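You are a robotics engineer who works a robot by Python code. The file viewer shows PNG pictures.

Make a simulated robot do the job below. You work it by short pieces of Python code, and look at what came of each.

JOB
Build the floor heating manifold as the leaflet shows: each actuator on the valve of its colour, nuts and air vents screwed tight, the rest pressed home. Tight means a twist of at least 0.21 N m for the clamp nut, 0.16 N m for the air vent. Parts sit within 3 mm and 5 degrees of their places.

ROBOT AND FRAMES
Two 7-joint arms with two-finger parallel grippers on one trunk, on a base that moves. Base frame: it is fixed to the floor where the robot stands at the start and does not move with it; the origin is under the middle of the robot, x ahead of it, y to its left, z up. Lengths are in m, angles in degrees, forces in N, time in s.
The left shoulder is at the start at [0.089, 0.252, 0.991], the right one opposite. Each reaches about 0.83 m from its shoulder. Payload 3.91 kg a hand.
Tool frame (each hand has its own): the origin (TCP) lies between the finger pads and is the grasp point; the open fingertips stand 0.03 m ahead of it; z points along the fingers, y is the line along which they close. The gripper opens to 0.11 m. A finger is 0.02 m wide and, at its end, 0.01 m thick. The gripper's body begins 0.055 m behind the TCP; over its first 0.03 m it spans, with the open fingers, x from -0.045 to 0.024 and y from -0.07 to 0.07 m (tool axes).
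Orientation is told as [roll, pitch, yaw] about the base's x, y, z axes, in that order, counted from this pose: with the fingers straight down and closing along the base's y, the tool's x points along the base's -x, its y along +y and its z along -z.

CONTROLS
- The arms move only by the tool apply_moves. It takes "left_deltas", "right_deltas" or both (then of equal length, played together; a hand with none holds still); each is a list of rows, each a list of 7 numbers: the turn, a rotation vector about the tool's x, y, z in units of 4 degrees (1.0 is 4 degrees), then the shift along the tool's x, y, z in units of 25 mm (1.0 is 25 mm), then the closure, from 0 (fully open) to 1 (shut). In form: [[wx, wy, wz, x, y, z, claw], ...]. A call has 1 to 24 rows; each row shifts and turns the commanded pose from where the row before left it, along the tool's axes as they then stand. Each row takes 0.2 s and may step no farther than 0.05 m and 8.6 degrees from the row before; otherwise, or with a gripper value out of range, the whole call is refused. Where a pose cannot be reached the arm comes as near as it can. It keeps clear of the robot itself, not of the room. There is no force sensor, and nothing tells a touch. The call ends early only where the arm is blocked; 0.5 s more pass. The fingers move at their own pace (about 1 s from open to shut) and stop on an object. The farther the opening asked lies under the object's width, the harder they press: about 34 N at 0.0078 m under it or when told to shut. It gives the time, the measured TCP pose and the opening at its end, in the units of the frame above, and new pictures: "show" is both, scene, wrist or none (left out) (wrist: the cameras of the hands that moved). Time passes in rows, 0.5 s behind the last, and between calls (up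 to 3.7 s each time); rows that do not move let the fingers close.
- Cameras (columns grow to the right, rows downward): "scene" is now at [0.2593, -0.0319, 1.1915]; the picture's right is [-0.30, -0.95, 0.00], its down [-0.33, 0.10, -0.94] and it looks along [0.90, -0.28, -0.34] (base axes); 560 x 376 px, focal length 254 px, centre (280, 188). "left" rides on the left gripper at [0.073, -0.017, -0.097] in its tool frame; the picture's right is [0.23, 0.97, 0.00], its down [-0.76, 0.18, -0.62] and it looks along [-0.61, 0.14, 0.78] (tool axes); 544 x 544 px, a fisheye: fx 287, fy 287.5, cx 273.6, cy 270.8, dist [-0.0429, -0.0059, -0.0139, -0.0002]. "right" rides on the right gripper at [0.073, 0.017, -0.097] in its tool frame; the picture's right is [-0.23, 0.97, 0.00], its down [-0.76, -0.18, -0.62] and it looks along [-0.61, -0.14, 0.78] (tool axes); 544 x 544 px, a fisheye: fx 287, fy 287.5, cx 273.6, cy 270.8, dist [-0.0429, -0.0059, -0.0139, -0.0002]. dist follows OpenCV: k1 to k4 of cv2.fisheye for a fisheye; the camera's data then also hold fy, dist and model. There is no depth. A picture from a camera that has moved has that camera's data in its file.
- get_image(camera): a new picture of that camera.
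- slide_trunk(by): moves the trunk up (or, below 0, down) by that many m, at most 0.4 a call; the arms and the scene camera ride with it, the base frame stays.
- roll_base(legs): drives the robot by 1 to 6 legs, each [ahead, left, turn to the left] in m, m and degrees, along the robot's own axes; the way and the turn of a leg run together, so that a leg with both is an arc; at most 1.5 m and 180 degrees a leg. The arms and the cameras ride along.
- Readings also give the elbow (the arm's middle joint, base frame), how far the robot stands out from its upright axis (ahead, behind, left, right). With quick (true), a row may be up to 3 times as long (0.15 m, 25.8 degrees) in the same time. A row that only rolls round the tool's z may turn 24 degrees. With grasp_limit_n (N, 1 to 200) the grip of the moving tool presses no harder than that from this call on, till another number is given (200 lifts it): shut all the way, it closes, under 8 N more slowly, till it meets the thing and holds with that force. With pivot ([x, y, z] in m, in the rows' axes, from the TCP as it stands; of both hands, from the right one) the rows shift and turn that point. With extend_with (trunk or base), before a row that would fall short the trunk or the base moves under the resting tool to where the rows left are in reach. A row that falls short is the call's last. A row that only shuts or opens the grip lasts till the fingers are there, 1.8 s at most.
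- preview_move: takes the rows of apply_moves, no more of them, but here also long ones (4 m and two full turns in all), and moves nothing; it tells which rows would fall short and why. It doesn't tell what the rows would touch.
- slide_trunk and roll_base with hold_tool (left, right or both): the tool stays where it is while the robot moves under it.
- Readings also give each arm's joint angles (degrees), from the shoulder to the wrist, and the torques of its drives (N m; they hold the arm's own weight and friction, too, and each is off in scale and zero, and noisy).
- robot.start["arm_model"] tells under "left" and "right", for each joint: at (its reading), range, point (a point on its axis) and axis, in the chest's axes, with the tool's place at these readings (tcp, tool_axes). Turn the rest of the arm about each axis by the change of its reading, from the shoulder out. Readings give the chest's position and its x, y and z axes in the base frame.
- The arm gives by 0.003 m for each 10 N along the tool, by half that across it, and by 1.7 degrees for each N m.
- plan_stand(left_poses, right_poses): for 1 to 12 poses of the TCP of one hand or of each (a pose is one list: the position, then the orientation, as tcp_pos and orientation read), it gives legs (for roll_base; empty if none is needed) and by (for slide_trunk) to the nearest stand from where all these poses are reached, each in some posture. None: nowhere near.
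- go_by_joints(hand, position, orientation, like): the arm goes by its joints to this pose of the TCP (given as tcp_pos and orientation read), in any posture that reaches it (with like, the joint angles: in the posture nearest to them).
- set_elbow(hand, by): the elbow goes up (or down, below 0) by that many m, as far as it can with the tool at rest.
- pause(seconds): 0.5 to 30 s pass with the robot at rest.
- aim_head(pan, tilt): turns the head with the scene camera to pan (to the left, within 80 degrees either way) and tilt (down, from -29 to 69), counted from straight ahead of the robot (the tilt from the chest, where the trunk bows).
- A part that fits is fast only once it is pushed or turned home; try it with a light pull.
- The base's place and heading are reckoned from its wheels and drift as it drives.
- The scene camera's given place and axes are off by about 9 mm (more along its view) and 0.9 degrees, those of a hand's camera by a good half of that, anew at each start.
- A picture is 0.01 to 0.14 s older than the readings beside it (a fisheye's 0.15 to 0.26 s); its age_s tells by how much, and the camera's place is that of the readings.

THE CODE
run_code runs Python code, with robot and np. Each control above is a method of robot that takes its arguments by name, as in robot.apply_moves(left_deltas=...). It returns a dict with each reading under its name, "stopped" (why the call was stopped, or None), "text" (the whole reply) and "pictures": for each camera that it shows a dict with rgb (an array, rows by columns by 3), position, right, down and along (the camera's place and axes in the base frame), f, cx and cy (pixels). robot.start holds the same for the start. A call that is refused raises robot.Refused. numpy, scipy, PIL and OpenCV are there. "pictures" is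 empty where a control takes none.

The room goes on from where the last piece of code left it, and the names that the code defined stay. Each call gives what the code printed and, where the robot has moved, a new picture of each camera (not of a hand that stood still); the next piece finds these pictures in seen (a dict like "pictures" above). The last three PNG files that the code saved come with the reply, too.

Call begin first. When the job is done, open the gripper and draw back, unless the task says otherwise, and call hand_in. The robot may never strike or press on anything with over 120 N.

Request:
begin()

```text
The code runs in /workdir/runs/start0.
t: 0.0
left_tcp_pos: [0.4171, 0.1092, 1.131]
left_orientation: [0.0, 0.0, 0.0]
left_gripper_width: 0.1099
left_joint angles: [160.8, 25.8, -75.4, 92.3, 125.7, -115.2, 79.0]
left_joint torques: [13.79, 0.06, 7.04, -3.37, -0.02, 0.02, 0.07]
left_elbow: [0.3423, 0.372, 1.1775]
right_tcp_pos: [0.3326, -0.274, 1.1427]
right_orientation: [0.0, 0.1, 0.0]
right_gripper_width: 0.1098
right_joint angles: [37.3, 136.3, 40.8, 109.3, 148.6, -101.6, 43.5]
right_joint torques: [5.51, 5.89, 3.64, -5.26, -0.24, 0.11, 0.01]
right_elbow: [0.1102, -0.4686, 1.2472]
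trunk travel left (down, up): [-0.25, 0.264]
robot x, y, heading: [-0.0015, -0.0027, 0.3]
stands out: [0.463, 0.321, 0.442, 0.549]
chest position: [0.0728, 0.0007, 1.0033]
chest axes: [[0.8068, 0.0, -0.5908], [0.0, 1.0, 0.0], [0.5908, 0.0, 0.8068]]
head pan, tilt: [-17.7, 20.1]
at 0 s; pictures: scene, right, left
```

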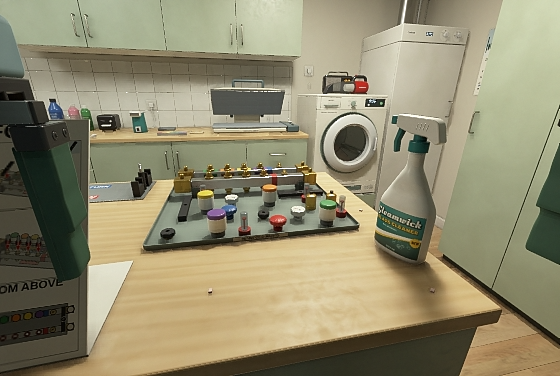

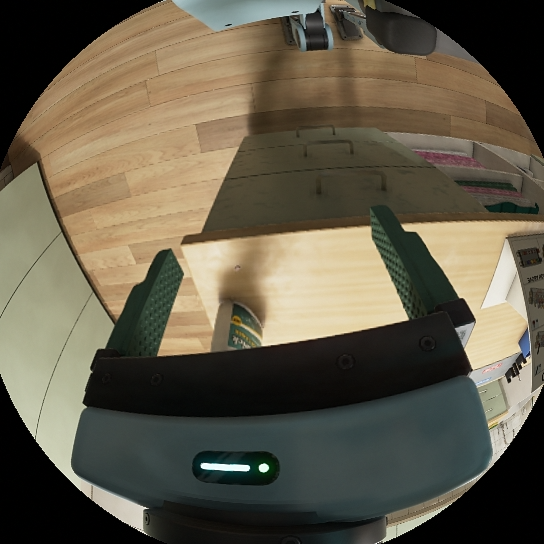

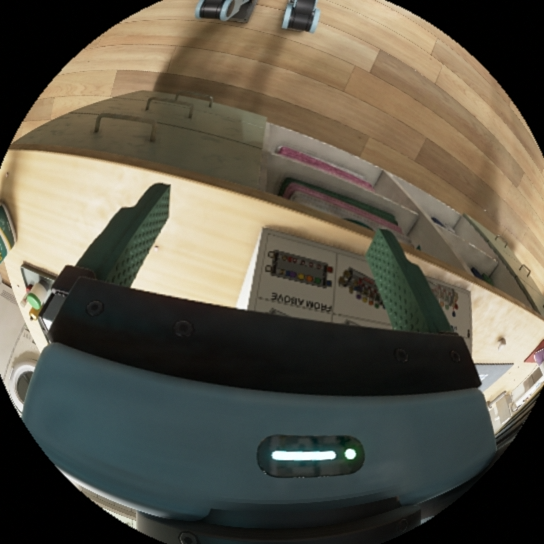

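```python
import numpy as np, cv2, json
from PIL import Image
s=robot.start
for k,v in s.items():
    if k not in('pictures','text'): print(k, v)
for c,p in s['pictures'].items():
    print(c,{k:(v if k!='rgb' else v.shape) for k,v in p.items()})
def save(img,name,scale=1,crop=None):
    a=img if isinstance(img,np.ndarray) else img['rgb']
    if crop: a=a[crop[1]:crop[3],crop[0]:crop[2]]
    a=cv2.resize(np.ascontiguousarray(a),None,fx=scale,fy=scale,interpolation=cv2.INTER_CUBIC)
    Image.fromarray(a).save(name)
save(s['pictures']['scene'],'a.png',4,(130,140,380,270))
import time
```

```text
stopped None
t 0.0
left_tcp_pos [0.4171, 0.1092, 1.131]
left_orientation [0.0, 0.0, 0.0]
left_gripper_width 0.1099
left_joint angles [160.8, 25.8, -75.4, 92.3, 125.7, -115.2, 79.0]
left_joint torques [13.79, 0.06, 7.04, -3.37, -0.02, 0.02, 0.07]
left_elbow [0.3423, 0.372, 1.1775]
right_tcp_pos [0.3326, -0.274, 1.1427]
right_orientation [0.0, 0.1, 0.0]
right_gripper_width 0.1098
right_joint angles [37.3, 136.3, 40.8, 109.3, 148.6, -101.6, 43.5]
right_joint torques [5.51, 5.89, 3.64, -5.26, -0.24, 0.11, 0.01]
right_elbow [0.1102, -0.4686, 1.2472]
trunk travel left (down, up) [-0.25, 0.264]
robot x, y, heading [-0.0015, -0.0027, 0.3]
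stands out [0.463, 0.321, 0.442, 0.549]
chest position [0.0728, 0.0007, 1.0033]
chest axes [[0.8068, 0.0, -0.5908], [0.0, 1.0, 0.0], [0.5908, 0.0, 0.8068]]
head pan, tilt [-17.7, 20.1]
arm_model {'left': {'at': [160.78, 25.75, -75.36, 92.33, 125.74, -115.17, 79.02], 'range': [[-66.0, 170.0], [-23.0, 147.0], [-147.0, 147.0], [2.0, 144.0], [-164.0, 164.0], [-115.0, 115.0], [-172.0, 172.0]], 'point': [[0.02, 0.182, 0.0], [0.02, 0.252, 0.0], [0.0496, 0.2954, 0.0849], [0.1157, 0.3704, 0.2974], [0.1134, 0.2951, 0.3673], [0.09, 0.1095, 0.4603], [0.1225, 0.1095, 0.4159]], 'axis': [[0.0, -1.0, 0.0], [-0.9442, 0.0, 0.3292], [-0.2965, -0.4345, -0.8505], [0.9497, -0.2276, -0.2149], [0.1122, 0.8884, -0.4452], [-0.7919, -0.1907, -0.5801], [-0.591, 0.0002, 0.8067]], 'slides': [False, False, False, False, False, False, False], 'tcp': [0.2023, 0.1095, 0.307], 'tool_axes': [[-0.8067, -0.0002, -0.591], [-0.0001, 1.0, -0.0003], [0.591, -0.0002, -0.8067]]}, 'right': {'at': [37.33, 136.3, 40.78, 109.28, 148.6, -101.6, 43.46], 'range': [[-66.0, 170.0], [-23.0, 147.0], [-147.0, 147.0], [2.0, 144.0], [-164.0, 164.0], [-115.0, 115.0], [-172.0, 172.0]], 'point': [[0.02, -0.182, 0.0], [0.02, -0.252, 0.0], [-0.0238, -0.321, 0.0574], [-0.1161, -0.4678, 0.2158], [-0.0805, -0.4164, 0.2975], [0.0145, -0.2756, 0.4191], [0.047, -0.2756, 0.3747]], 'axis': [[0.0, -1.0, 0.0], [-0.7951, 0.0, -0.6065], [-0.4384, -0.6909, 0.5748], [-0.8367, 0.5474, 0.0198], [0.4547, 0.6739, 0.5823], [0.555, -0.7257, 0.4066], [0.591, 0.0, -0.8067]], 'slides': [False, False, False, False, False, False, False], 'tcp': [0.1268, -0.2756, 0.2658], 'tool_axes': [[-0.8067, -0.0002, -0.591], [-0.0001, 1.0, -0.0001], [0.591, 0.0, -0.8067]]}}
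scene {'position': array([ 0.2593, -0.0319,  1.1915]), 'right': array([-0.3034, -0.9529,  0.    ]), 'down': array([-0.3267,  0.104 , -0.9394]), 'along': array([ 0.8951, -0.285 , -0.3429]), 'f': 254.0, 'cx': 280.0, 'cy': 188.0, 'age_s': 0.022, 'rgb': (376, 560, 3)}
right {'position': array([ 0.2607, -0.2576,  1.2398]), 'right': array([ 0.2266,  0.974 , -0.0011]), 'down': array([ 0.7614, -0.1765,  0.6238]), 'along': array([ 0.6074, -0.1422, -0.7816]), 'f': 287.0, 'cx': 273.6, 'cy': 270.8, 'fy': 287.5, 'dist': array([-0.0429, -0.0059, -0.0139, -0.0002]), 'model': 'fisheye', 'age_s': 0.225, 'rgb': (544, 544, 3)}
left {'position': array([0.3456, 0.093 , 1.2276]), 'right': array([-2.275e-01,  9.738e-01, -8.000e-04]), 'down': array([0.7606, 0.1782, 0.6242]), 'along': array([ 0.608 ,  0.1415, -0.7812]), 'f': 287.0, 'cx': 273.6, 'cy': 270.8, 'fy': 287.5, 'dist': array([-0.0429, -0.0059, -0.0139, -0.0002]), 'model': 'fisheye', 'age_s': 0.177, 'rgb': (544, 544, 3)}
at 0 s; pictures: a.png
```

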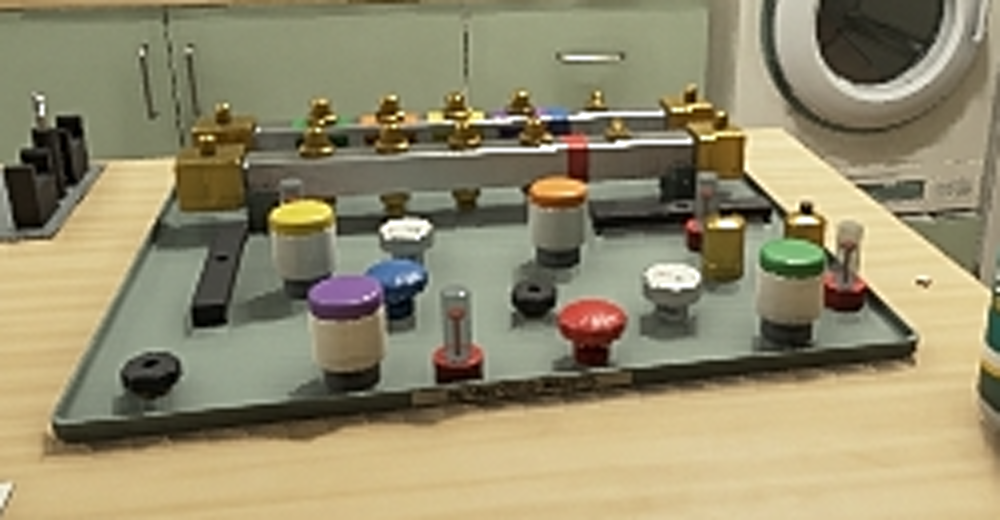

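```python
from scipy.spatial.transform import Rotation as Rot
R0=np.diag([-1.,1,-1])
def o2R(o): return Rot.from_euler('xyz',o,degrees=True).as_matrix()@R0
def R2o(R): return Rot.from_matrix(R@R0.T).as_euler('xyz',degrees=True)
ST={}
def upd(r):
    for k,v in r.items():
        if k not in('pictures','text'): ST[k]=v
    return r
upd(robot.start)
r=upd(robot.aim_head(pan=25,tilt=25)); P1=r['pictures']['scene']; save(P1,'a.png',2)
print(r['text'])
r=upd(robot.aim_head(pan=-15,tilt=45)); P2=r['pictures']['scene']; save(P2,'b.png',2)
print({k:v for k,v in P2.items() if k!='rgb'})
```

```text
t: 1.5
left_tcp_pos: [0.4171, 0.1092, 1.131]
left_orientation: [0.0, 0.0, 0.0]
left_gripper_width: 0.1099
left_joint angles: [160.8, 25.8, -75.4, 92.3, 125.7, -115.2, 79.0]
left_joint torques: [13.79, 0.1, 7.28, -3.58, -0.05, 0.02, 0.06]
left_elbow: [0.3423, 0.372, 1.1775]
right_tcp_pos: [0.3326, -0.274, 1.1427]
right_orientation: [0.0, 0.1, 0.0]
right_gripper_width: 0.1098
right_joint angles: [37.3, 136.3, 40.8, 109.3, 148.6, -101.6, 43.5]
right_joint torques: [5.62, 5.98, 3.7, -5.39, -0.23, 0.11, 0.02]
right_elbow: [0.1102, -0.4686, 1.2472]
trunk travel left (down, up): [-0.25, 0.264]
robot x, y, heading: [-0.0015, -0.0027, 0.3]
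stands out: [0.463, 0.321, 0.442, 0.549]
chest position: [0.0728, 0.0007, 1.0033]
chest axes: [[0.8068, 0.0, -0.5908], [0.0, 1.0, 0.0], [0.5908, 0.0, 0.8068]]
head pan, tilt: [25.0, 25.0]
{'position': array([ 0.2545, -0.0054,  1.1577]), 'right': array([-0.0569, -0.9984,  0.    ]), 'down': array([-0.6306,  0.0359, -0.7753]), 'along': array([ 0.774 , -0.0441, -0.6316]), 'f': 254.0, 'cx': 280.0, 'cy': 188.0, 'age_s': 0.021}
at 3 s; pictures: scene, a.png, b.png
```

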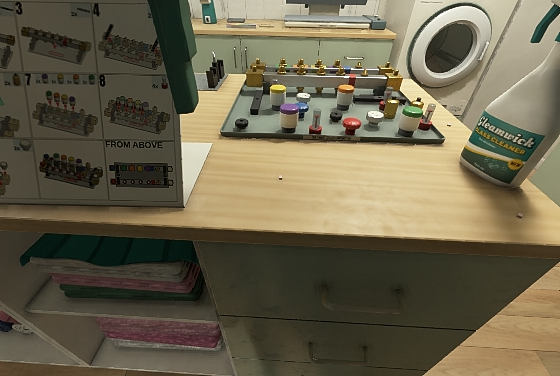

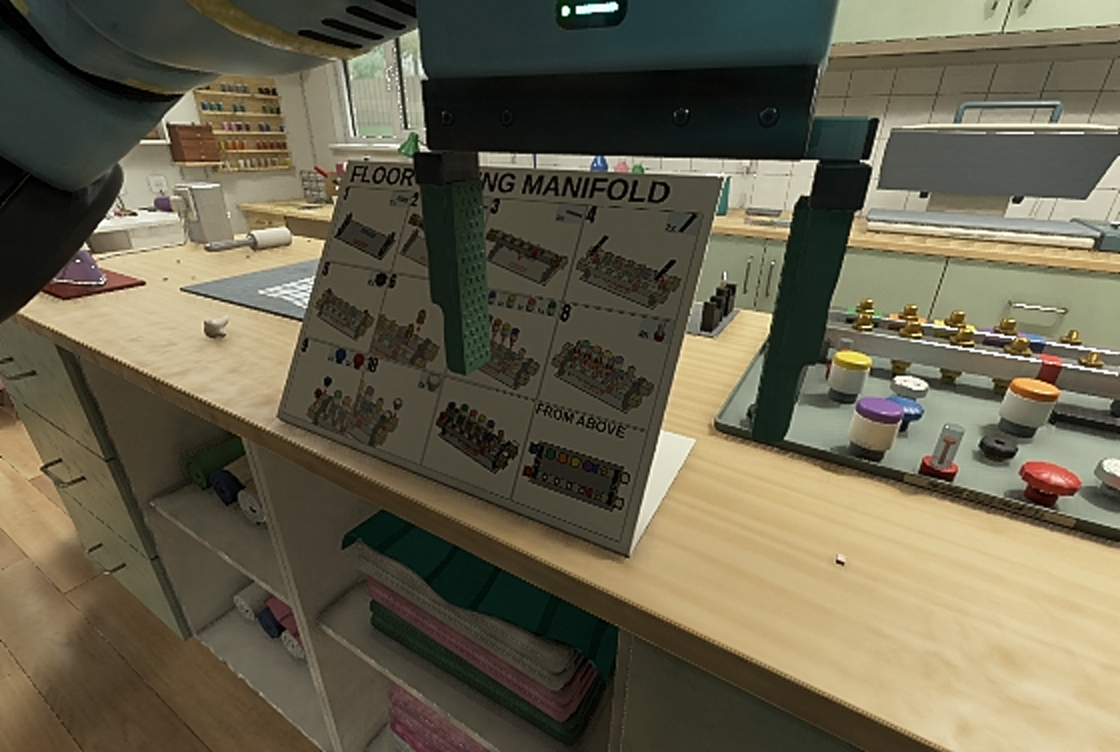

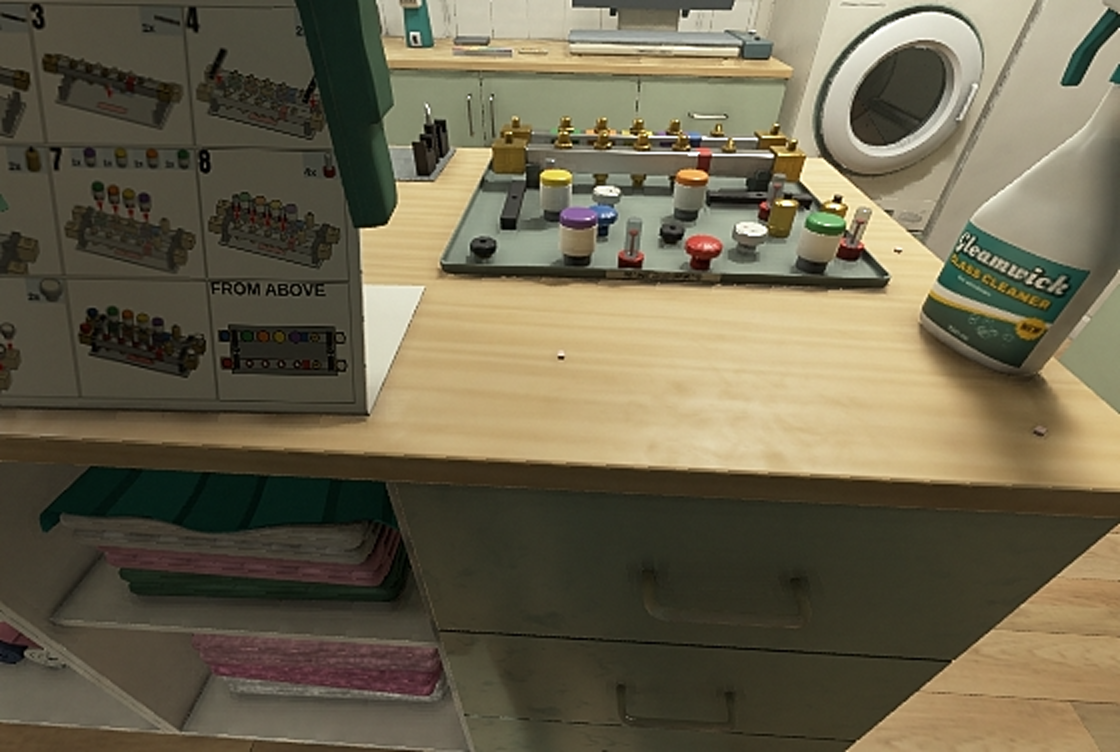

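```python
def ray(p,uv):
    u,v=uv
    if p.get('model')=='fisheye':
        xd=(u-p['cx'])/p['f']; yd=(v-p['cy'])/p['fy']
        td=np.hypot(xd,yd); k=p['dist']; t=td
        for _ in range(30):
            f=t*(1+k[0]*t**2+k[1]*t**4+k[2]*t**6+k[3]*t**8)-td
            df=1+3*k[0]*t**2+5*k[1]*t**4+7*k[2]*t**6+9*k[3]*t**8
            t-=f/df
        sc=np.sin(t)/td if td>1e-9 else 1
        d=np.array([xd*sc,yd*sc,np.cos(t)])
    else:
        d=np.array([(u-p['cx'])/p['f'],(v-p['cy'])/p['f'],1.])
    w=d[0]*np.array(p['right'])+d[1]*np.array(p['down'])+d[2]*np.array(p['along'])
    return np.array(p['position'],float),w/np.linalg.norm(w)
def proj(p,X):
    X=np.atleast_2d(np.array(X,float))-p['position']
    c=np.stack([X@p['right'],X@p['down'],X@p['along']],1)
    if p.get('model')=='fisheye':
        r=np.hypot(c[:,0],c[:,1]); t=np.arctan2(r,c[:,2]); k=p['dist']
        td=t*(1+k[0]*t**2+k[1]*t**4+k[2]*t**6+k[3]*t**8)
        s_=td/np.maximum(r,1e-12)
        o=np.stack([p['cx']+p['f']*c[:,0]*s_,p['cy']+p['fy']*c[:,1]*s_],1)
    else:
        o=np.stack([p['cx']+p['f']*c[:,0]/c[:,2],p['cy']+p['f']*c[:,1]/c[:,2]],1)
    return o if len(o)>1 else o[0]
def tri(obs):
    A=np.zeros((3,3));b=np.zeros(3);L=[]
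    for p,uv in obs:
        o,d=ray(p,uv);M=np.eye(3)-np.outer(d,d);A+=M;b+=M@o;L.append((o,M))
    X=np.linalg.solve(A,b)
    return X,[round(float(np.linalg.norm(M@(X-o))),4) for o,M in L]
def onz(p,uv,z):
    o,d=ray(p,uv); return o+d*(z-o[2])/d[2]
np.set_printoptions(precision=4,suppress=True,linewidth=160)
S0=robot.start['pictures']
print(tri([(S0['scene'],(432,290)),(P2,(520,215.5)),(S0['right'],(237,268))]))
print(tri([(S0['scene'],(210,291)),(P2,(280.5,177.5)),(P1,(420,280)),(S0['left'],(159,246))]))
print('corner',tri([(S0['scene'],(501,309)),(S0['right'],(182,243))]))
print('leaflet corner',tri([(S0['scene'],(88,356)),(P2,(184,207)),(P1,(315,277)),(S0['left'],(263,227)),(S0['right'],(506,238))]))
print(ST['head pan, tilt'])
```

```text
(array([ 0.5053, -0.3749,  0.8902]), [0.0021, 0.0056, 0.0072])
(array([ 0.5964, -0.0237,  0.9006]), [0.0019, 0.0022, 0.0003, 0.0037])
corner (array([ 0.4472, -0.4451,  0.8861]), [0.0036, 0.0036])
leaflet corner (array([0.5384, 0.121 , 0.8981]), [0.0023, 0.0016, 0.002, 0.0047, 0.0076])
[-3.3, 39.2]
at 3 s; pictures: none, as the robot has not moved
```

```python
from scipy.spatial.transform import Slerp
CL={'left':0.0,'right':0.0}
def pose(h): return np.array(ST[h+'_tcp_pos'],float), o2R(ST[h+'_orientation'])
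def asR(o): 
    o=np.array(o,float); return o if o.shape==(3,3) else o2R(o)
def mkrows(p0,Ra,p1,Rb,claw,step=0.03,astep=6.0,n=None):
    rv=Rot.from_matrix(Ra.T@Rb).as_rotvec(); d=np.array(p1,float)-p0
    if n is None: n=max(1,int(np.ceil(max(np.linalg.norm(d)/step,np.degrees(np.linalg.norm(rv))/astep)-1e-9)))
    rows=[];R=Ra.copy();dR=Rot.from_rotvec(rv/n).as_matrix()
    for i in range(n):
        rows.append(list(np.degrees(rv/n)/4)+list(R.T@d/n/0.025)+[claw]); R=R@dR
    return [[float(x) for x in r] for r in rows]
def brief(h):
    print(h,'t',ST['t'],'pos',ST[h+'_tcp_pos'],'ori',ST[h+'_orientation'],'w',ST[h+'_gripper_width'],'q',ST[h+'_joint angles'],'stopped',ST['stopped'])
def send(h,rows,show='none',**kw):
    r=None
    for i in range(0,len(rows),24):
        last=i+24>=len(rows)
        r=upd(robot.apply_moves(**{h+'_deltas':rows[i:i+24]},show=show if last else 'none',**kw))
        if r['stopped']: print('STOPPED',r['stopped']); break
    return r
def prev(h,p,o):
    p0,Ra=pose(h); rows=mkrows(p0,Ra,p,asR(o),CL[h],step=0.1,astep=20)
    return robot.preview_move(**{h+'_deltas':rows})
r=prev('left',[0.43,0.25,1.10],[0,-50,0]); print(r)
```

```text
{'stopped': None, 'text': "left hand would fall short: row 1, 2, 3 (row 1: the arm would meet the robot's body; short by 0.031 m and 10.0 degrees; another posture of the arm reaches the last pose; with extend_with the robot looks for a place from which the rows are in reach)", 'left hand would fall short': "row 1, 2, 3 (row 1: the arm would meet the robot's body; short by 0.031 m and 10.0 degrees; another posture of the arm reaches the last pose; with extend_with the robot looks for a place from which the rows are in reach)", 'pictures': {}}
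at 3 s; pictures: scene
```

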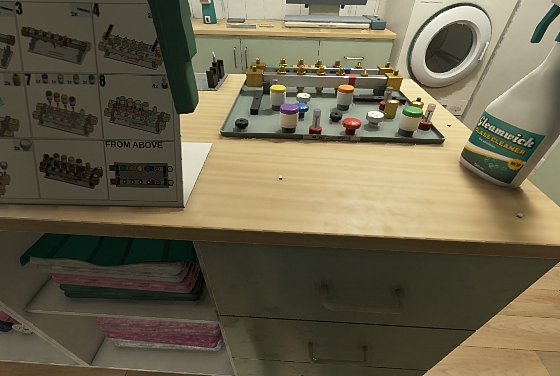

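```python
AM=robot.start['arm_model']
def chest():
    return np.array(ST['chest position']), np.array(ST['chest axes']).T
def fk_chest(h,q,alljoints=False):
    m=AM[h]; R=np.eye(3); t=np.zeros(3); pts=[];axs=[]
    for i in range(7):
        a=np.array(m['axis'][i]);a=a/np.linalg.norm(a);p=np.array(m['point'][i])
        pts.append(R@p+t);axs.append(R@a)
        Ri=Rot.from_rotvec(a*np.radians(q[i]-m['at'][i])).as_matrix()
        t=R@(p-Ri@p)+t; R=R@Ri
    P=R@np.array(m['tcp'])+t; Rt=R@np.array(m['tool_axes']).T
    if alljoints: return P,Rt,np.array(pts),np.array(axs)
    return P,Rt
def fk(h,q,ch=None):
    c,C=ch if ch else chest(); P,Rt,pts,axs=fk_chest(h,q,True)
    return c+C@P,C@Rt,c+pts@C.T,axs@C.T
for h in('left','right'):
    P,Rt,pts,axs=fk(h,ST[h+'_joint angles']); print(P,R2o(Rt),'\n',pts, ST[h+'_elbow'])
print(chest())
for p,o in [([0.42,0.30,1.13],[0,0,0]),([0.42,0.30,1.13],[0,-30,0]),([0.40,0.32,1.10],[0,-50,0]),([0.42,0.30,1.13],[0,0,-45]),([0.42,0.30,1.13],[0,0,45])]:
    print(p,o,prev('left',p,o)['text'])
```

```text
[0.4177 0.1107 1.1316] [ 0.0075 -0.0382  0.0938] 
 [[0.0889 0.1827 0.9915]
 [0.0889 0.2527 0.9915]
 [0.1629 0.2962 1.0425]
 [0.3417 0.3714 1.1749]
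 [0.3813 0.2961 1.2327]
 [0.4176 0.1106 1.3216]
 [0.4176 0.1106 1.2666]] [0.3423, 0.372, 1.1775]
[ 0.3321 -0.2748  1.1427] [-0.0142  0.0145 -0.0056] 
 [[ 0.0889 -0.1813  0.9915]
 [ 0.0889 -0.2513  0.9915]
 [ 0.0875 -0.3203  1.0637]
 [ 0.1068 -0.4671  1.246 ]
 [ 0.1837 -0.4157  1.2908]
 [ 0.3322 -0.2748  1.3327]
 [ 0.3322 -0.2748  1.2777]] [0.1102, -0.4686, 1.2472]
(array([0.0728, 0.0007, 1.0033]), array([[ 0.8068,  0.    ,  0.5908],
       [ 0.    ,  1.    ,  0.    ],
       [-0.5908,  0.    ,  0.8068]]))
[0.42, 0.3, 1.13] [0, 0, 0] left hand would fall short: row 2 (row 2: joint 1, 6 at its end (1 is at the shoulder); short by 0.071 m and 0.0 degrees; another posture of the arm reaches the last pose; with extend_with the robot looks for a place from which the rows are in reach)
[0.42, 0.3, 1.13] [0, -30, 0] every row is in reach
[0.4, 0.32, 1.1] [0, -50, 0] left hand would fall short: row 1, 2, 3 (row 1: the arm would meet the robot's body; short by 0.049 m and 11.0 degrees; another posture of the arm reaches the last pose; with extend_with the robot looks for a place from which the rows are in reach)
[0.42, 0.3, 1.13] [0, 0, -45] left hand would fall short: row 2, 3 (row 2: joint 1, 6 at its end (1 is at the shoulder); short by 0.007 m and 2.0 degrees; another posture of the arm reaches the last pose; with extend_with the robot looks for a place from which the rows are in reach)
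[0.42, 0.3, 1.13] [0, 0, 45] left hand would fall short: row 2, 3 (row 2: joint 1, 6 at its end (1 is at the shoulder); short by 0.007 m and 2.0 degrees; another posture of the arm reaches the last pose; with extend_with the robot looks for a place from which the rows are in reach)
at 3 s; pictures: scene
```

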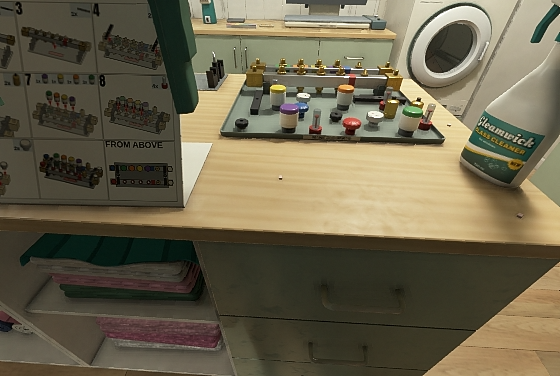

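```python
def move(h,p=None,o=None,claw=None,step=0.03,astep=6.0,show='none',n=None,check=False,**kw):
    p0,Ra=pose(h)
    p=p0 if p is None else np.array(p,float); Rb=Ra if o is None else asR(o)
    if claw is not None: CL[h]=claw
    rows=mkrows(p0,Ra,p,Rb,CL[h],step,astep,n)
    r=send(h,rows,show,**kw); brief(h); return r
def pic(c):
    r=robot.get_image(camera=c); return r['pictures'][c]
move('left',[0.42,0.30,1.13],[0,-30,0])
L1=pic('left'); 
r=upd(robot.aim_head(pan=40,tilt=30)); print(ST['head pan, tilt']); P3=r['pictures']['scene']
save(np.rot90(L1['rgb'],2),'a.png',2); save(P3,'b.png',2)
```

```text
left t 4.7 pos [0.4198, 0.2989, 1.13] ori [-0.1, -30.0, 0.1] w 0.1099 q [160.0, 60.6, -67.5, 116.8, 104.0, -111.9, 59.5] stopped None
[40.0, 29.9]
at 6 s; pictures: scene, left, a.png, b.png
```

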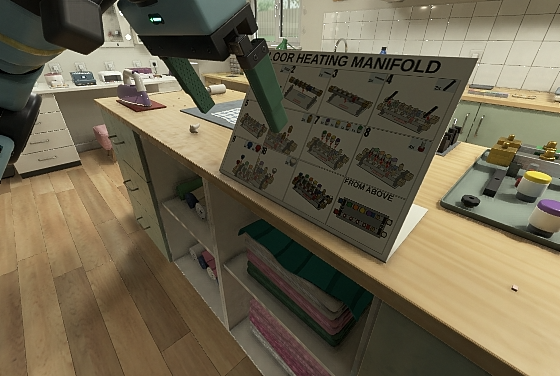

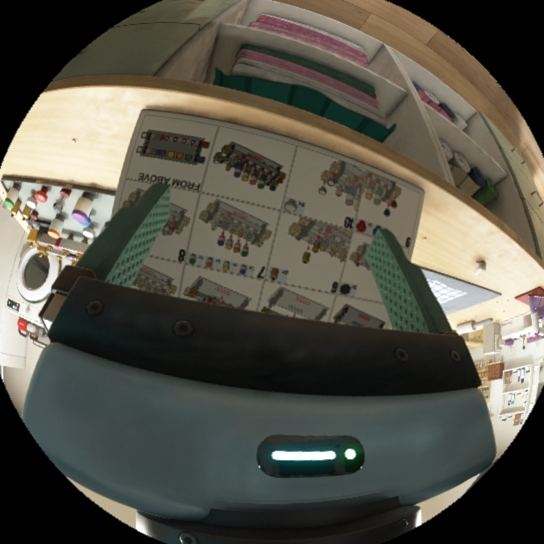

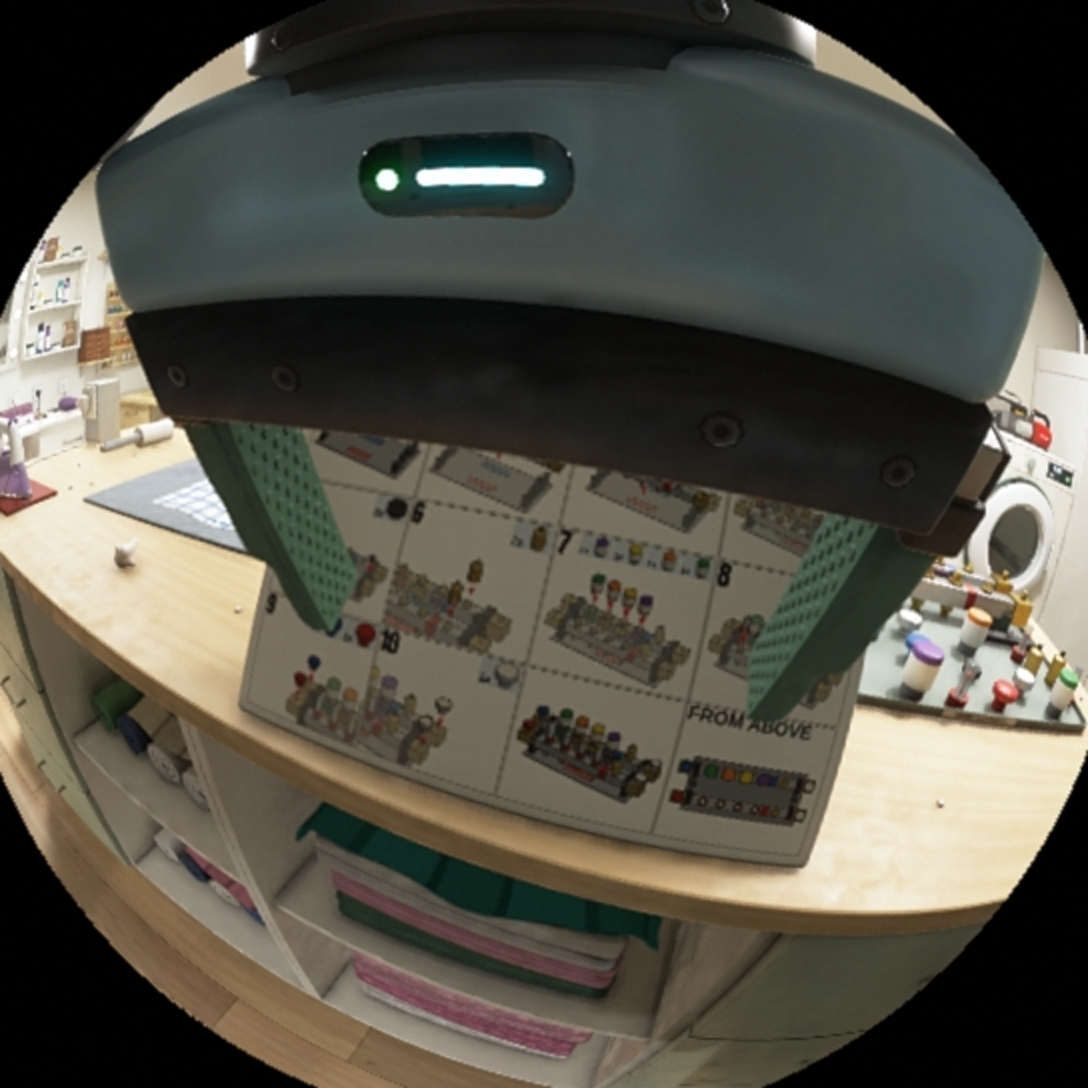

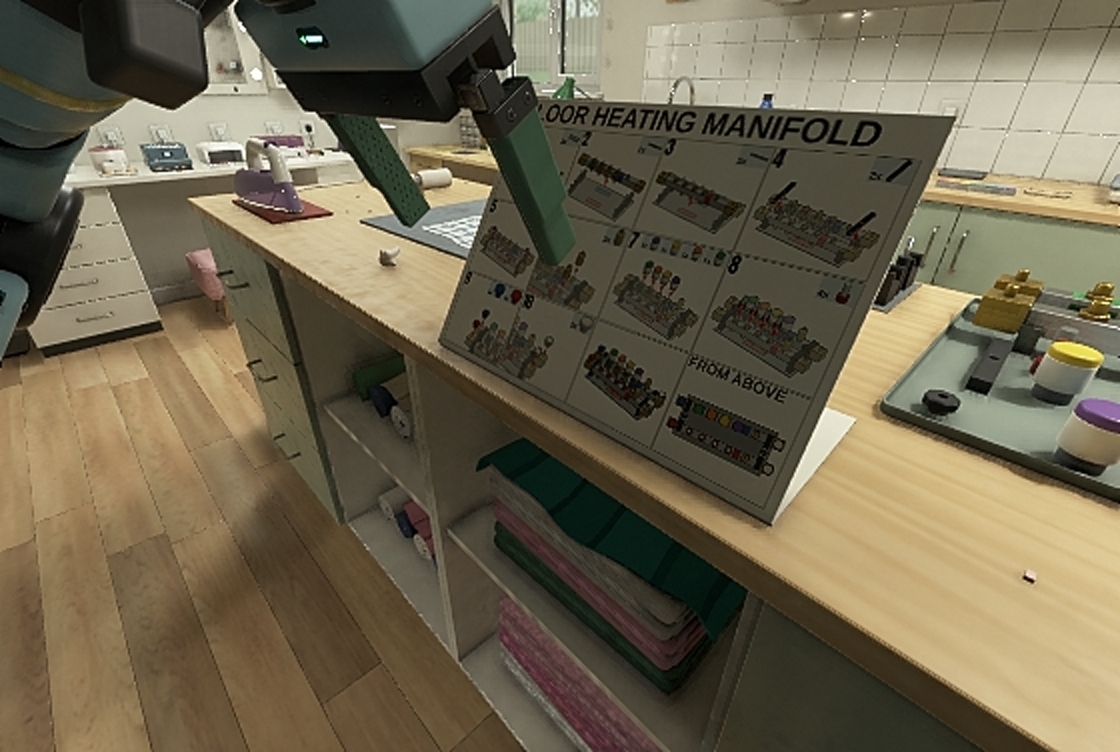

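```python
def rot2(uv,sc=2): return (543-(uv[0]+.5)/sc+.5,543-(uv[1]+.5)/sc+.5)
br=tri([(P3,(386,262)),(L1,rot2((805,866))),(P2,(184,207)),(P1,(315,277))]);print('br',br)
bl=tri([(P3,(220,172)),(L1,rot2((240,708))),(P1,(138,209))]);print('bl',bl)
tr=tri([(P3,(475.5,58)),(P1,(361,88)),(S0['scene'],(90,120))]);print('tr',tr)
print(onz(P3,(428,210),0.9),onz(P2,(212.5,143.5),0.9))
print('tray', onz(P2,(221,136),0.9),onz(P2,(444,142),0.9), onz(S0['scene'],(143,251),0.9),onz(S0['scene'],(359,230),0.9))
print('edge',onz(P2,(0,217),0.9),onz(P2,(280,233),0.9),onz(P2,(559,245),0.9))
print('bottle',onz(P2,(462,165),0.9),onz(P2,(515,188),0.9))
```

```text
br (array([0.5373, 0.1194, 0.8987]), [0.0013, 0.0008, 0.002, 0.0011])
bl (array([0.561 , 0.529 , 0.9038]), [0.0033, 0.0019, 0.0025])
tr (array([0.6877, 0.1093, 1.1567]), [0.0023, 0.0006, 0.0025])
[0.7151 0.1051 0.9   ] [0.7221 0.1063 0.9   ]
tray [0.7539 0.0929 0.9   ] [ 0.7012 -0.3702  0.9   ] [0.7542 0.0971 0.9   ] [ 0.6962 -0.362   0.9   ]
edge [0.5282 0.3741 0.9   ] [ 0.4764 -0.018   0.9   ] [ 0.4368 -0.3677  0.9   ]
bottle [ 0.6173 -0.3555  0.9   ] [ 0.5488 -0.4003  0.9   ]
at 6 s; pictures: none, as the robot has not moved
```

```python
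LB=br[0]; eu=bl[0]-br[0]; eu[2]=0; eu/=np.linalg.norm(eu); ev=tr[0]-br[0]; ev-=eu*(ev@eu); ev/=np.linalg.norm(ev); en=np.cross(ev,eu)
if en[0]>0: en=-en
print(eu,ev,en)
CAM={'left':np.array([0.073,-0.017,-0.097]),'right':np.array([0.073,0.017,-0.097])}
def leafpose(u,v,d=0.18,pitch=-45):
    R=o2R([0,pitch,-3]); c=LB+eu*u+ev*v+en*d
    p=c-R@CAM['left']; tip=p+R@np.array([-0.01,0,0.03])
    return p,R,(tip-LB)@en
for u,v in [(0.1,0.23),(0.3,0.23),(0.1,0.14),(0.3,0.14),(0.1,0.06),(0.3,0.06)]:
    p,R,c=leafpose(u,v); print(u,v,p,c,prev('left',p,R)['text'])
```

```text
[0.0576 0.9983 0.    ] [ 0.5036 -0.0291  0.8634] [-0.862   0.0498  0.5045]
0.1 0.23 [0.6247 0.2322 1.1711] 0.036172312350649535 every row is in reach
0.3 0.23 [0.6362 0.4319 1.1711] 0.03617231235064951 every row is in reach
0.1 0.14 [0.5794 0.2348 1.0934] 0.03617231235064972 every row is in reach
0.3 0.14 [0.5909 0.4345 1.0934] 0.03617231235064971 every row is in reach
0.1 0.06 [0.5391 0.2372 1.0243] 0.036172312350649646 every row is in reach
0.3 0.06 [0.5506 0.4368 1.0243] 0.036172312350649626 every row is in reach
at 6 s; pictures: scene
```

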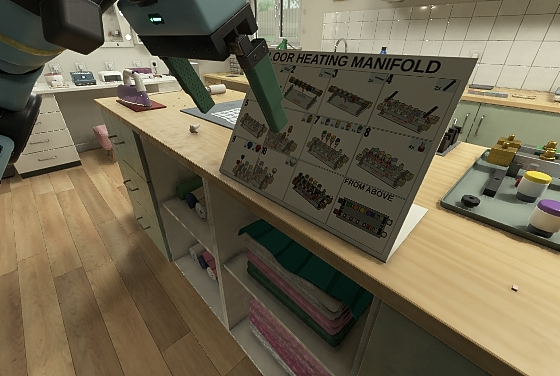

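```python
def rect(p,O,ex,ey,w,h,res):
    xs=(np.arange(int(w/res))+.5)*res; ys=(np.arange(int(h/res))+.5)*res
    G=O+xs[None,:,None]*ex+ys[:,None,None]*ey
    uv=proj(p,G.reshape(-1,3)).reshape(len(ys),len(xs),2).astype(np.float32)
    return cv2.remap(p['rgb'],uv[...,0],uv[...,1],cv2.INTER_CUBIC)
def leafrect(p,u,v,w=0.24,h=0.14,res=0.0002):
    a=rect(p,LB+eu*(u+w/2)+ev*(v+h/2),-eu,-ev,w,h,res).astype(float)
    a=a/np.percentile(a,90,axis=(0,1))*225
    return np.clip(a,0,255).astype(np.uint8)
LP={}
for u,v in [(0.3,0.23),(0.1,0.23)]:
    p,R,c=leafpose(u,v); move('left',p,R); robot.pause(seconds=0.5); LP[u,v]=pic('left')
save(leafrect(LP[0.3,0.23],0.3,0.22),'a.png'); save(leafrect(LP[0.1,0.23],0.1,0.22),'b.png')
```

```text
left t 8.3 pos [0.6384, 0.4342, 1.1713] ori [0.1, -44.8, -3.3] w 0.1099 q [151.8, 53.1, -70.4, 71.6, 80.1, -89.6, 14.2] stopped None
left t 10.8 pos [0.6242, 0.2318, 1.1712] ori [-0.2, -45.4, -2.2] w 0.1099 q [154.4, 38.3, -74.5, 85.8, 77.6, -92.3, 43.7] stopped None
at 11 s; pictures: scene, left, a.png, b.png
```

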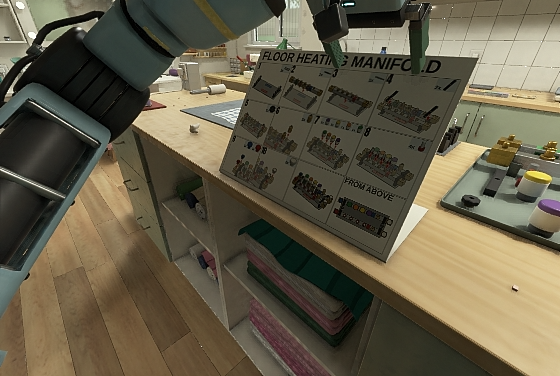

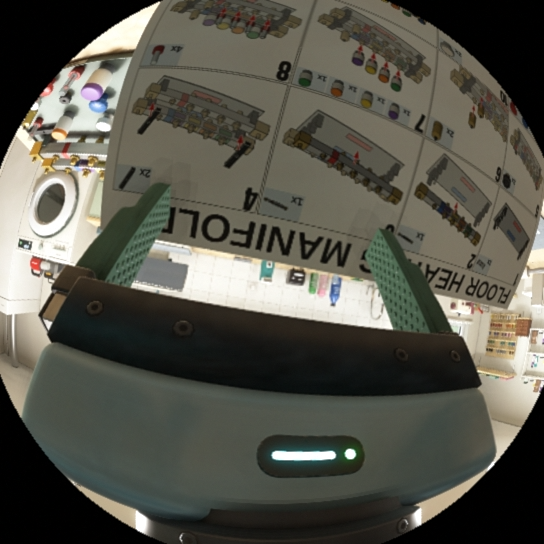

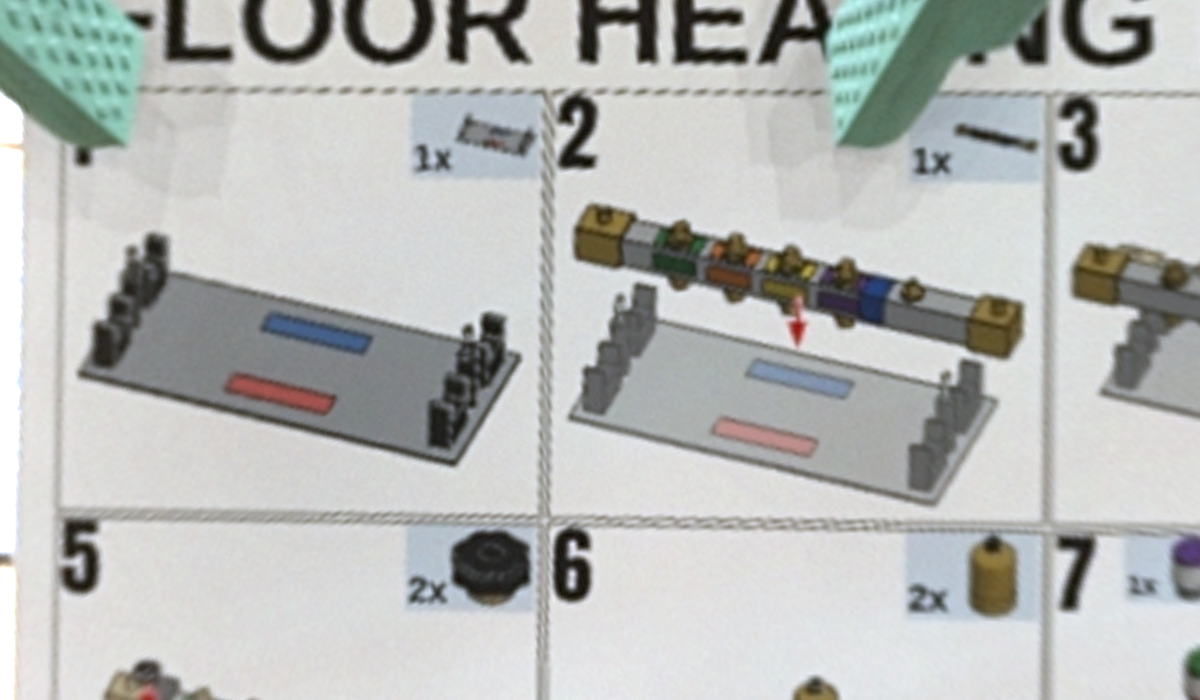

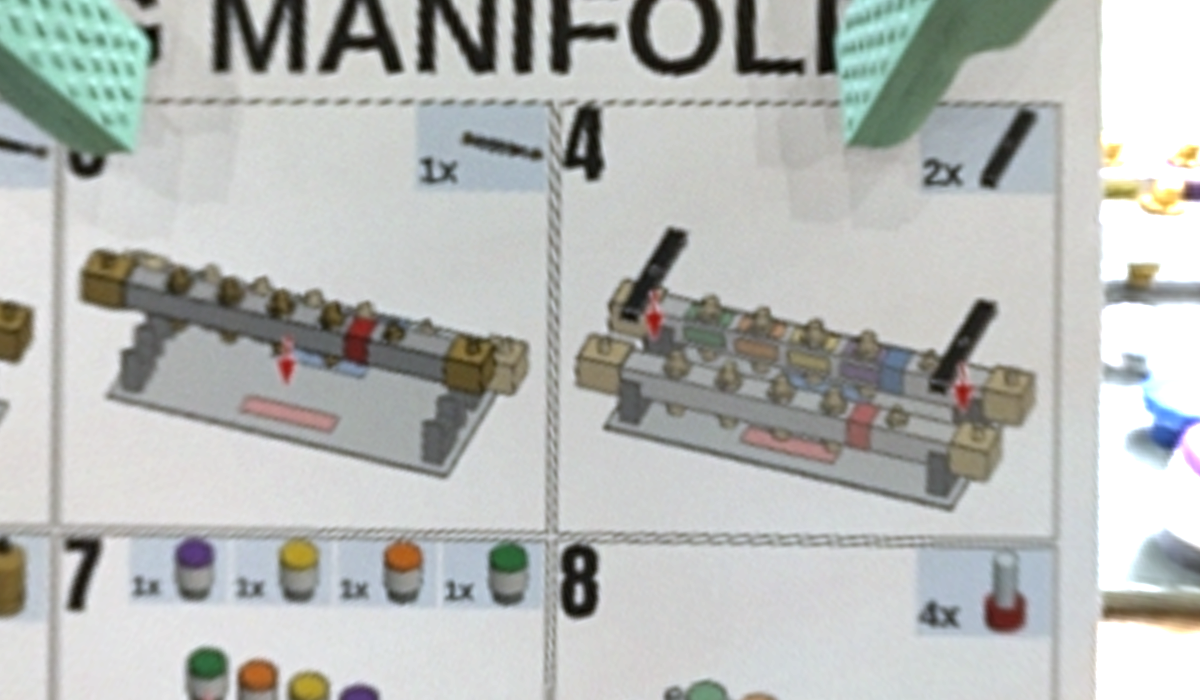

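```python
for u,v in [(0.1,0.14),(0.3,0.14)]:
    p,R,c=leafpose(u,v); move('left',p,R); upd(robot.pause(seconds=0.5)); LP[u,v]=pic('left')
save(leafrect(LP[0.3,0.14],0.3,0.135),'a.png'); save(leafrect(LP[0.1,0.14],0.1,0.135),'b.png')
```

```text
left t 12.3 pos [0.5797, 0.2365, 1.0943] ori [0.3, -45.2, -3.2] w 0.1099 q [148.2, 48.9, -75.1, 107.6, 76.0, -90.2, 54.3] stopped None
left t 14.6 pos [0.5901, 0.4339, 1.0916] ori [0.0, -45.1, -3.1] w 0.1099 q [142.1, 68.3, -69.4, 96.3, 80.9, -83.7, 24.2] stopped None
at 15 s; pictures: scene, left, a.png, b.png
```

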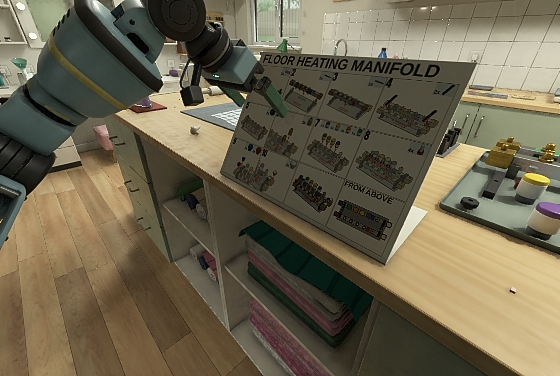

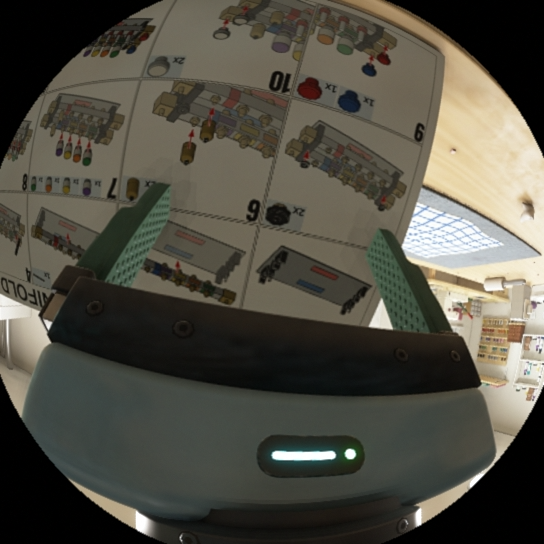

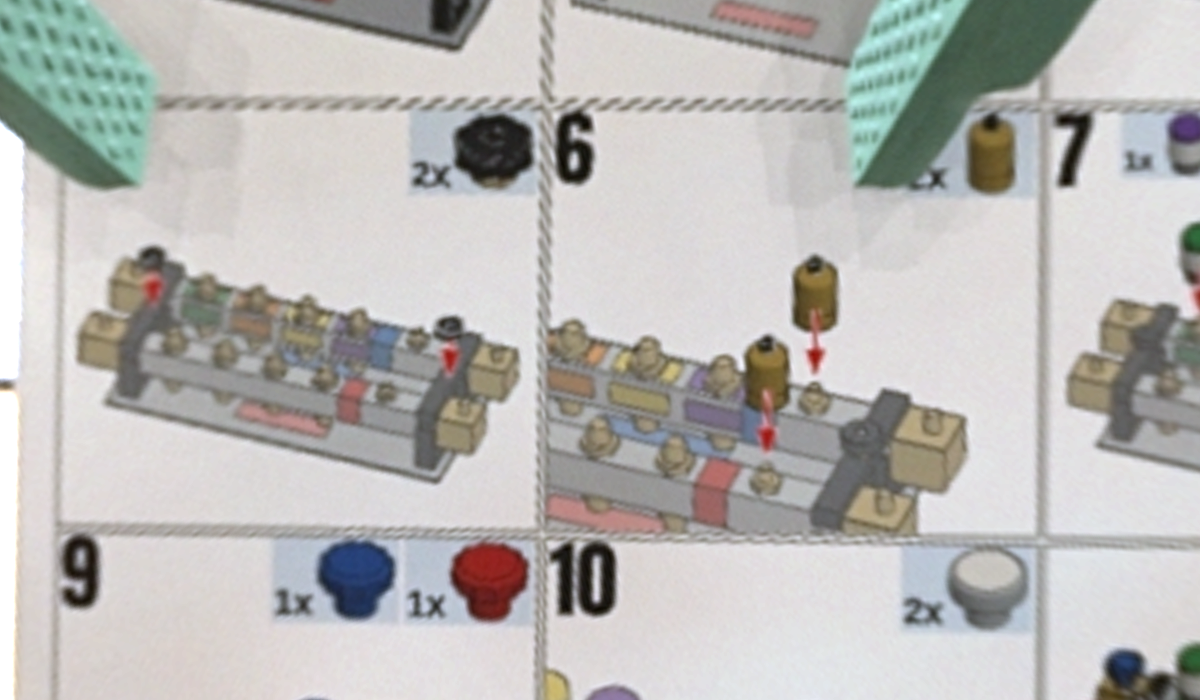

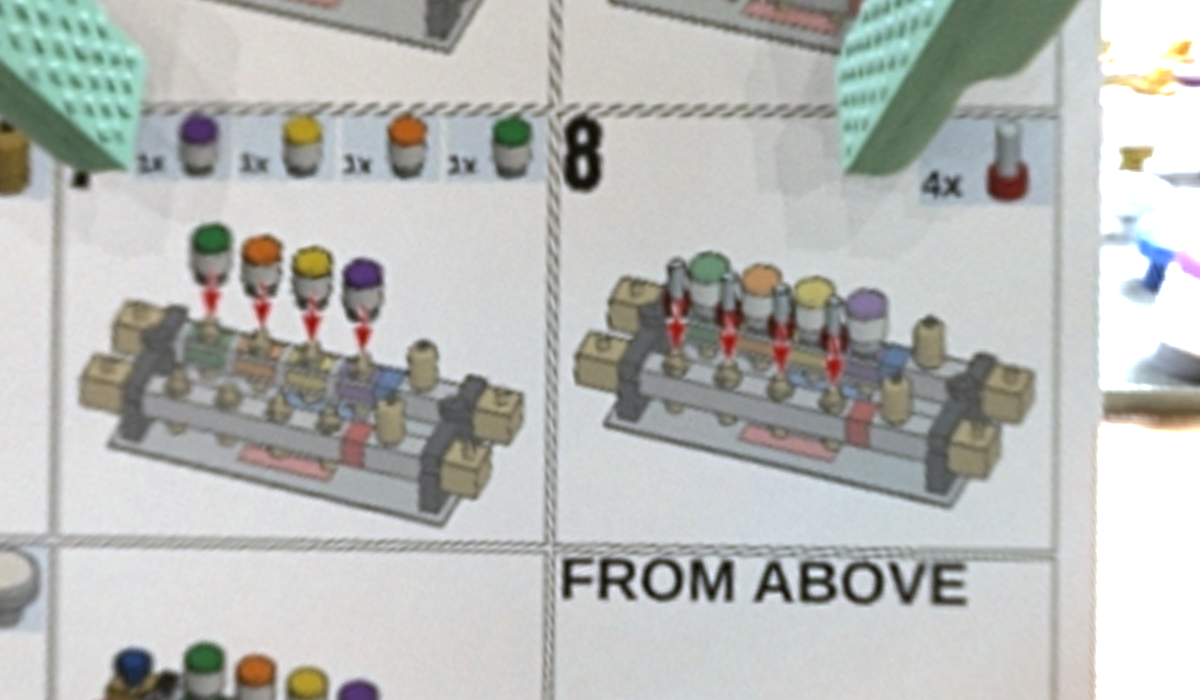

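```python
for u,v in [(0.3,0.06),(0.1,0.06)]:
    p,R,c=leafpose(u,v); move('left',p,R); upd(robot.pause(seconds=0.5)); LP[u,v]=pic('left')
save(leafrect(LP[0.3,0.06],0.3,0.06),'a.png'); save(leafrect(LP[0.1,0.06],0.1,0.06),'b.png')
```

```text
left t 16.1 pos [0.5499, 0.4358, 1.0254] ori [-0.3, -44.8, -2.7] w 0.1099 q [134.5, 79.5, -69.8, 110.7, 80.4, -76.7, 28.9] stopped None
left t 18.4 pos [0.5387, 0.2379, 1.0248] ori [-0.2, -44.9, -2.7] w 0.1099 q [137.3, 55.7, -71.7, 123.7, 70.2, -89.9, 62.8] stopped None
at 19 s; pictures: scene, left, a.png, b.png
```

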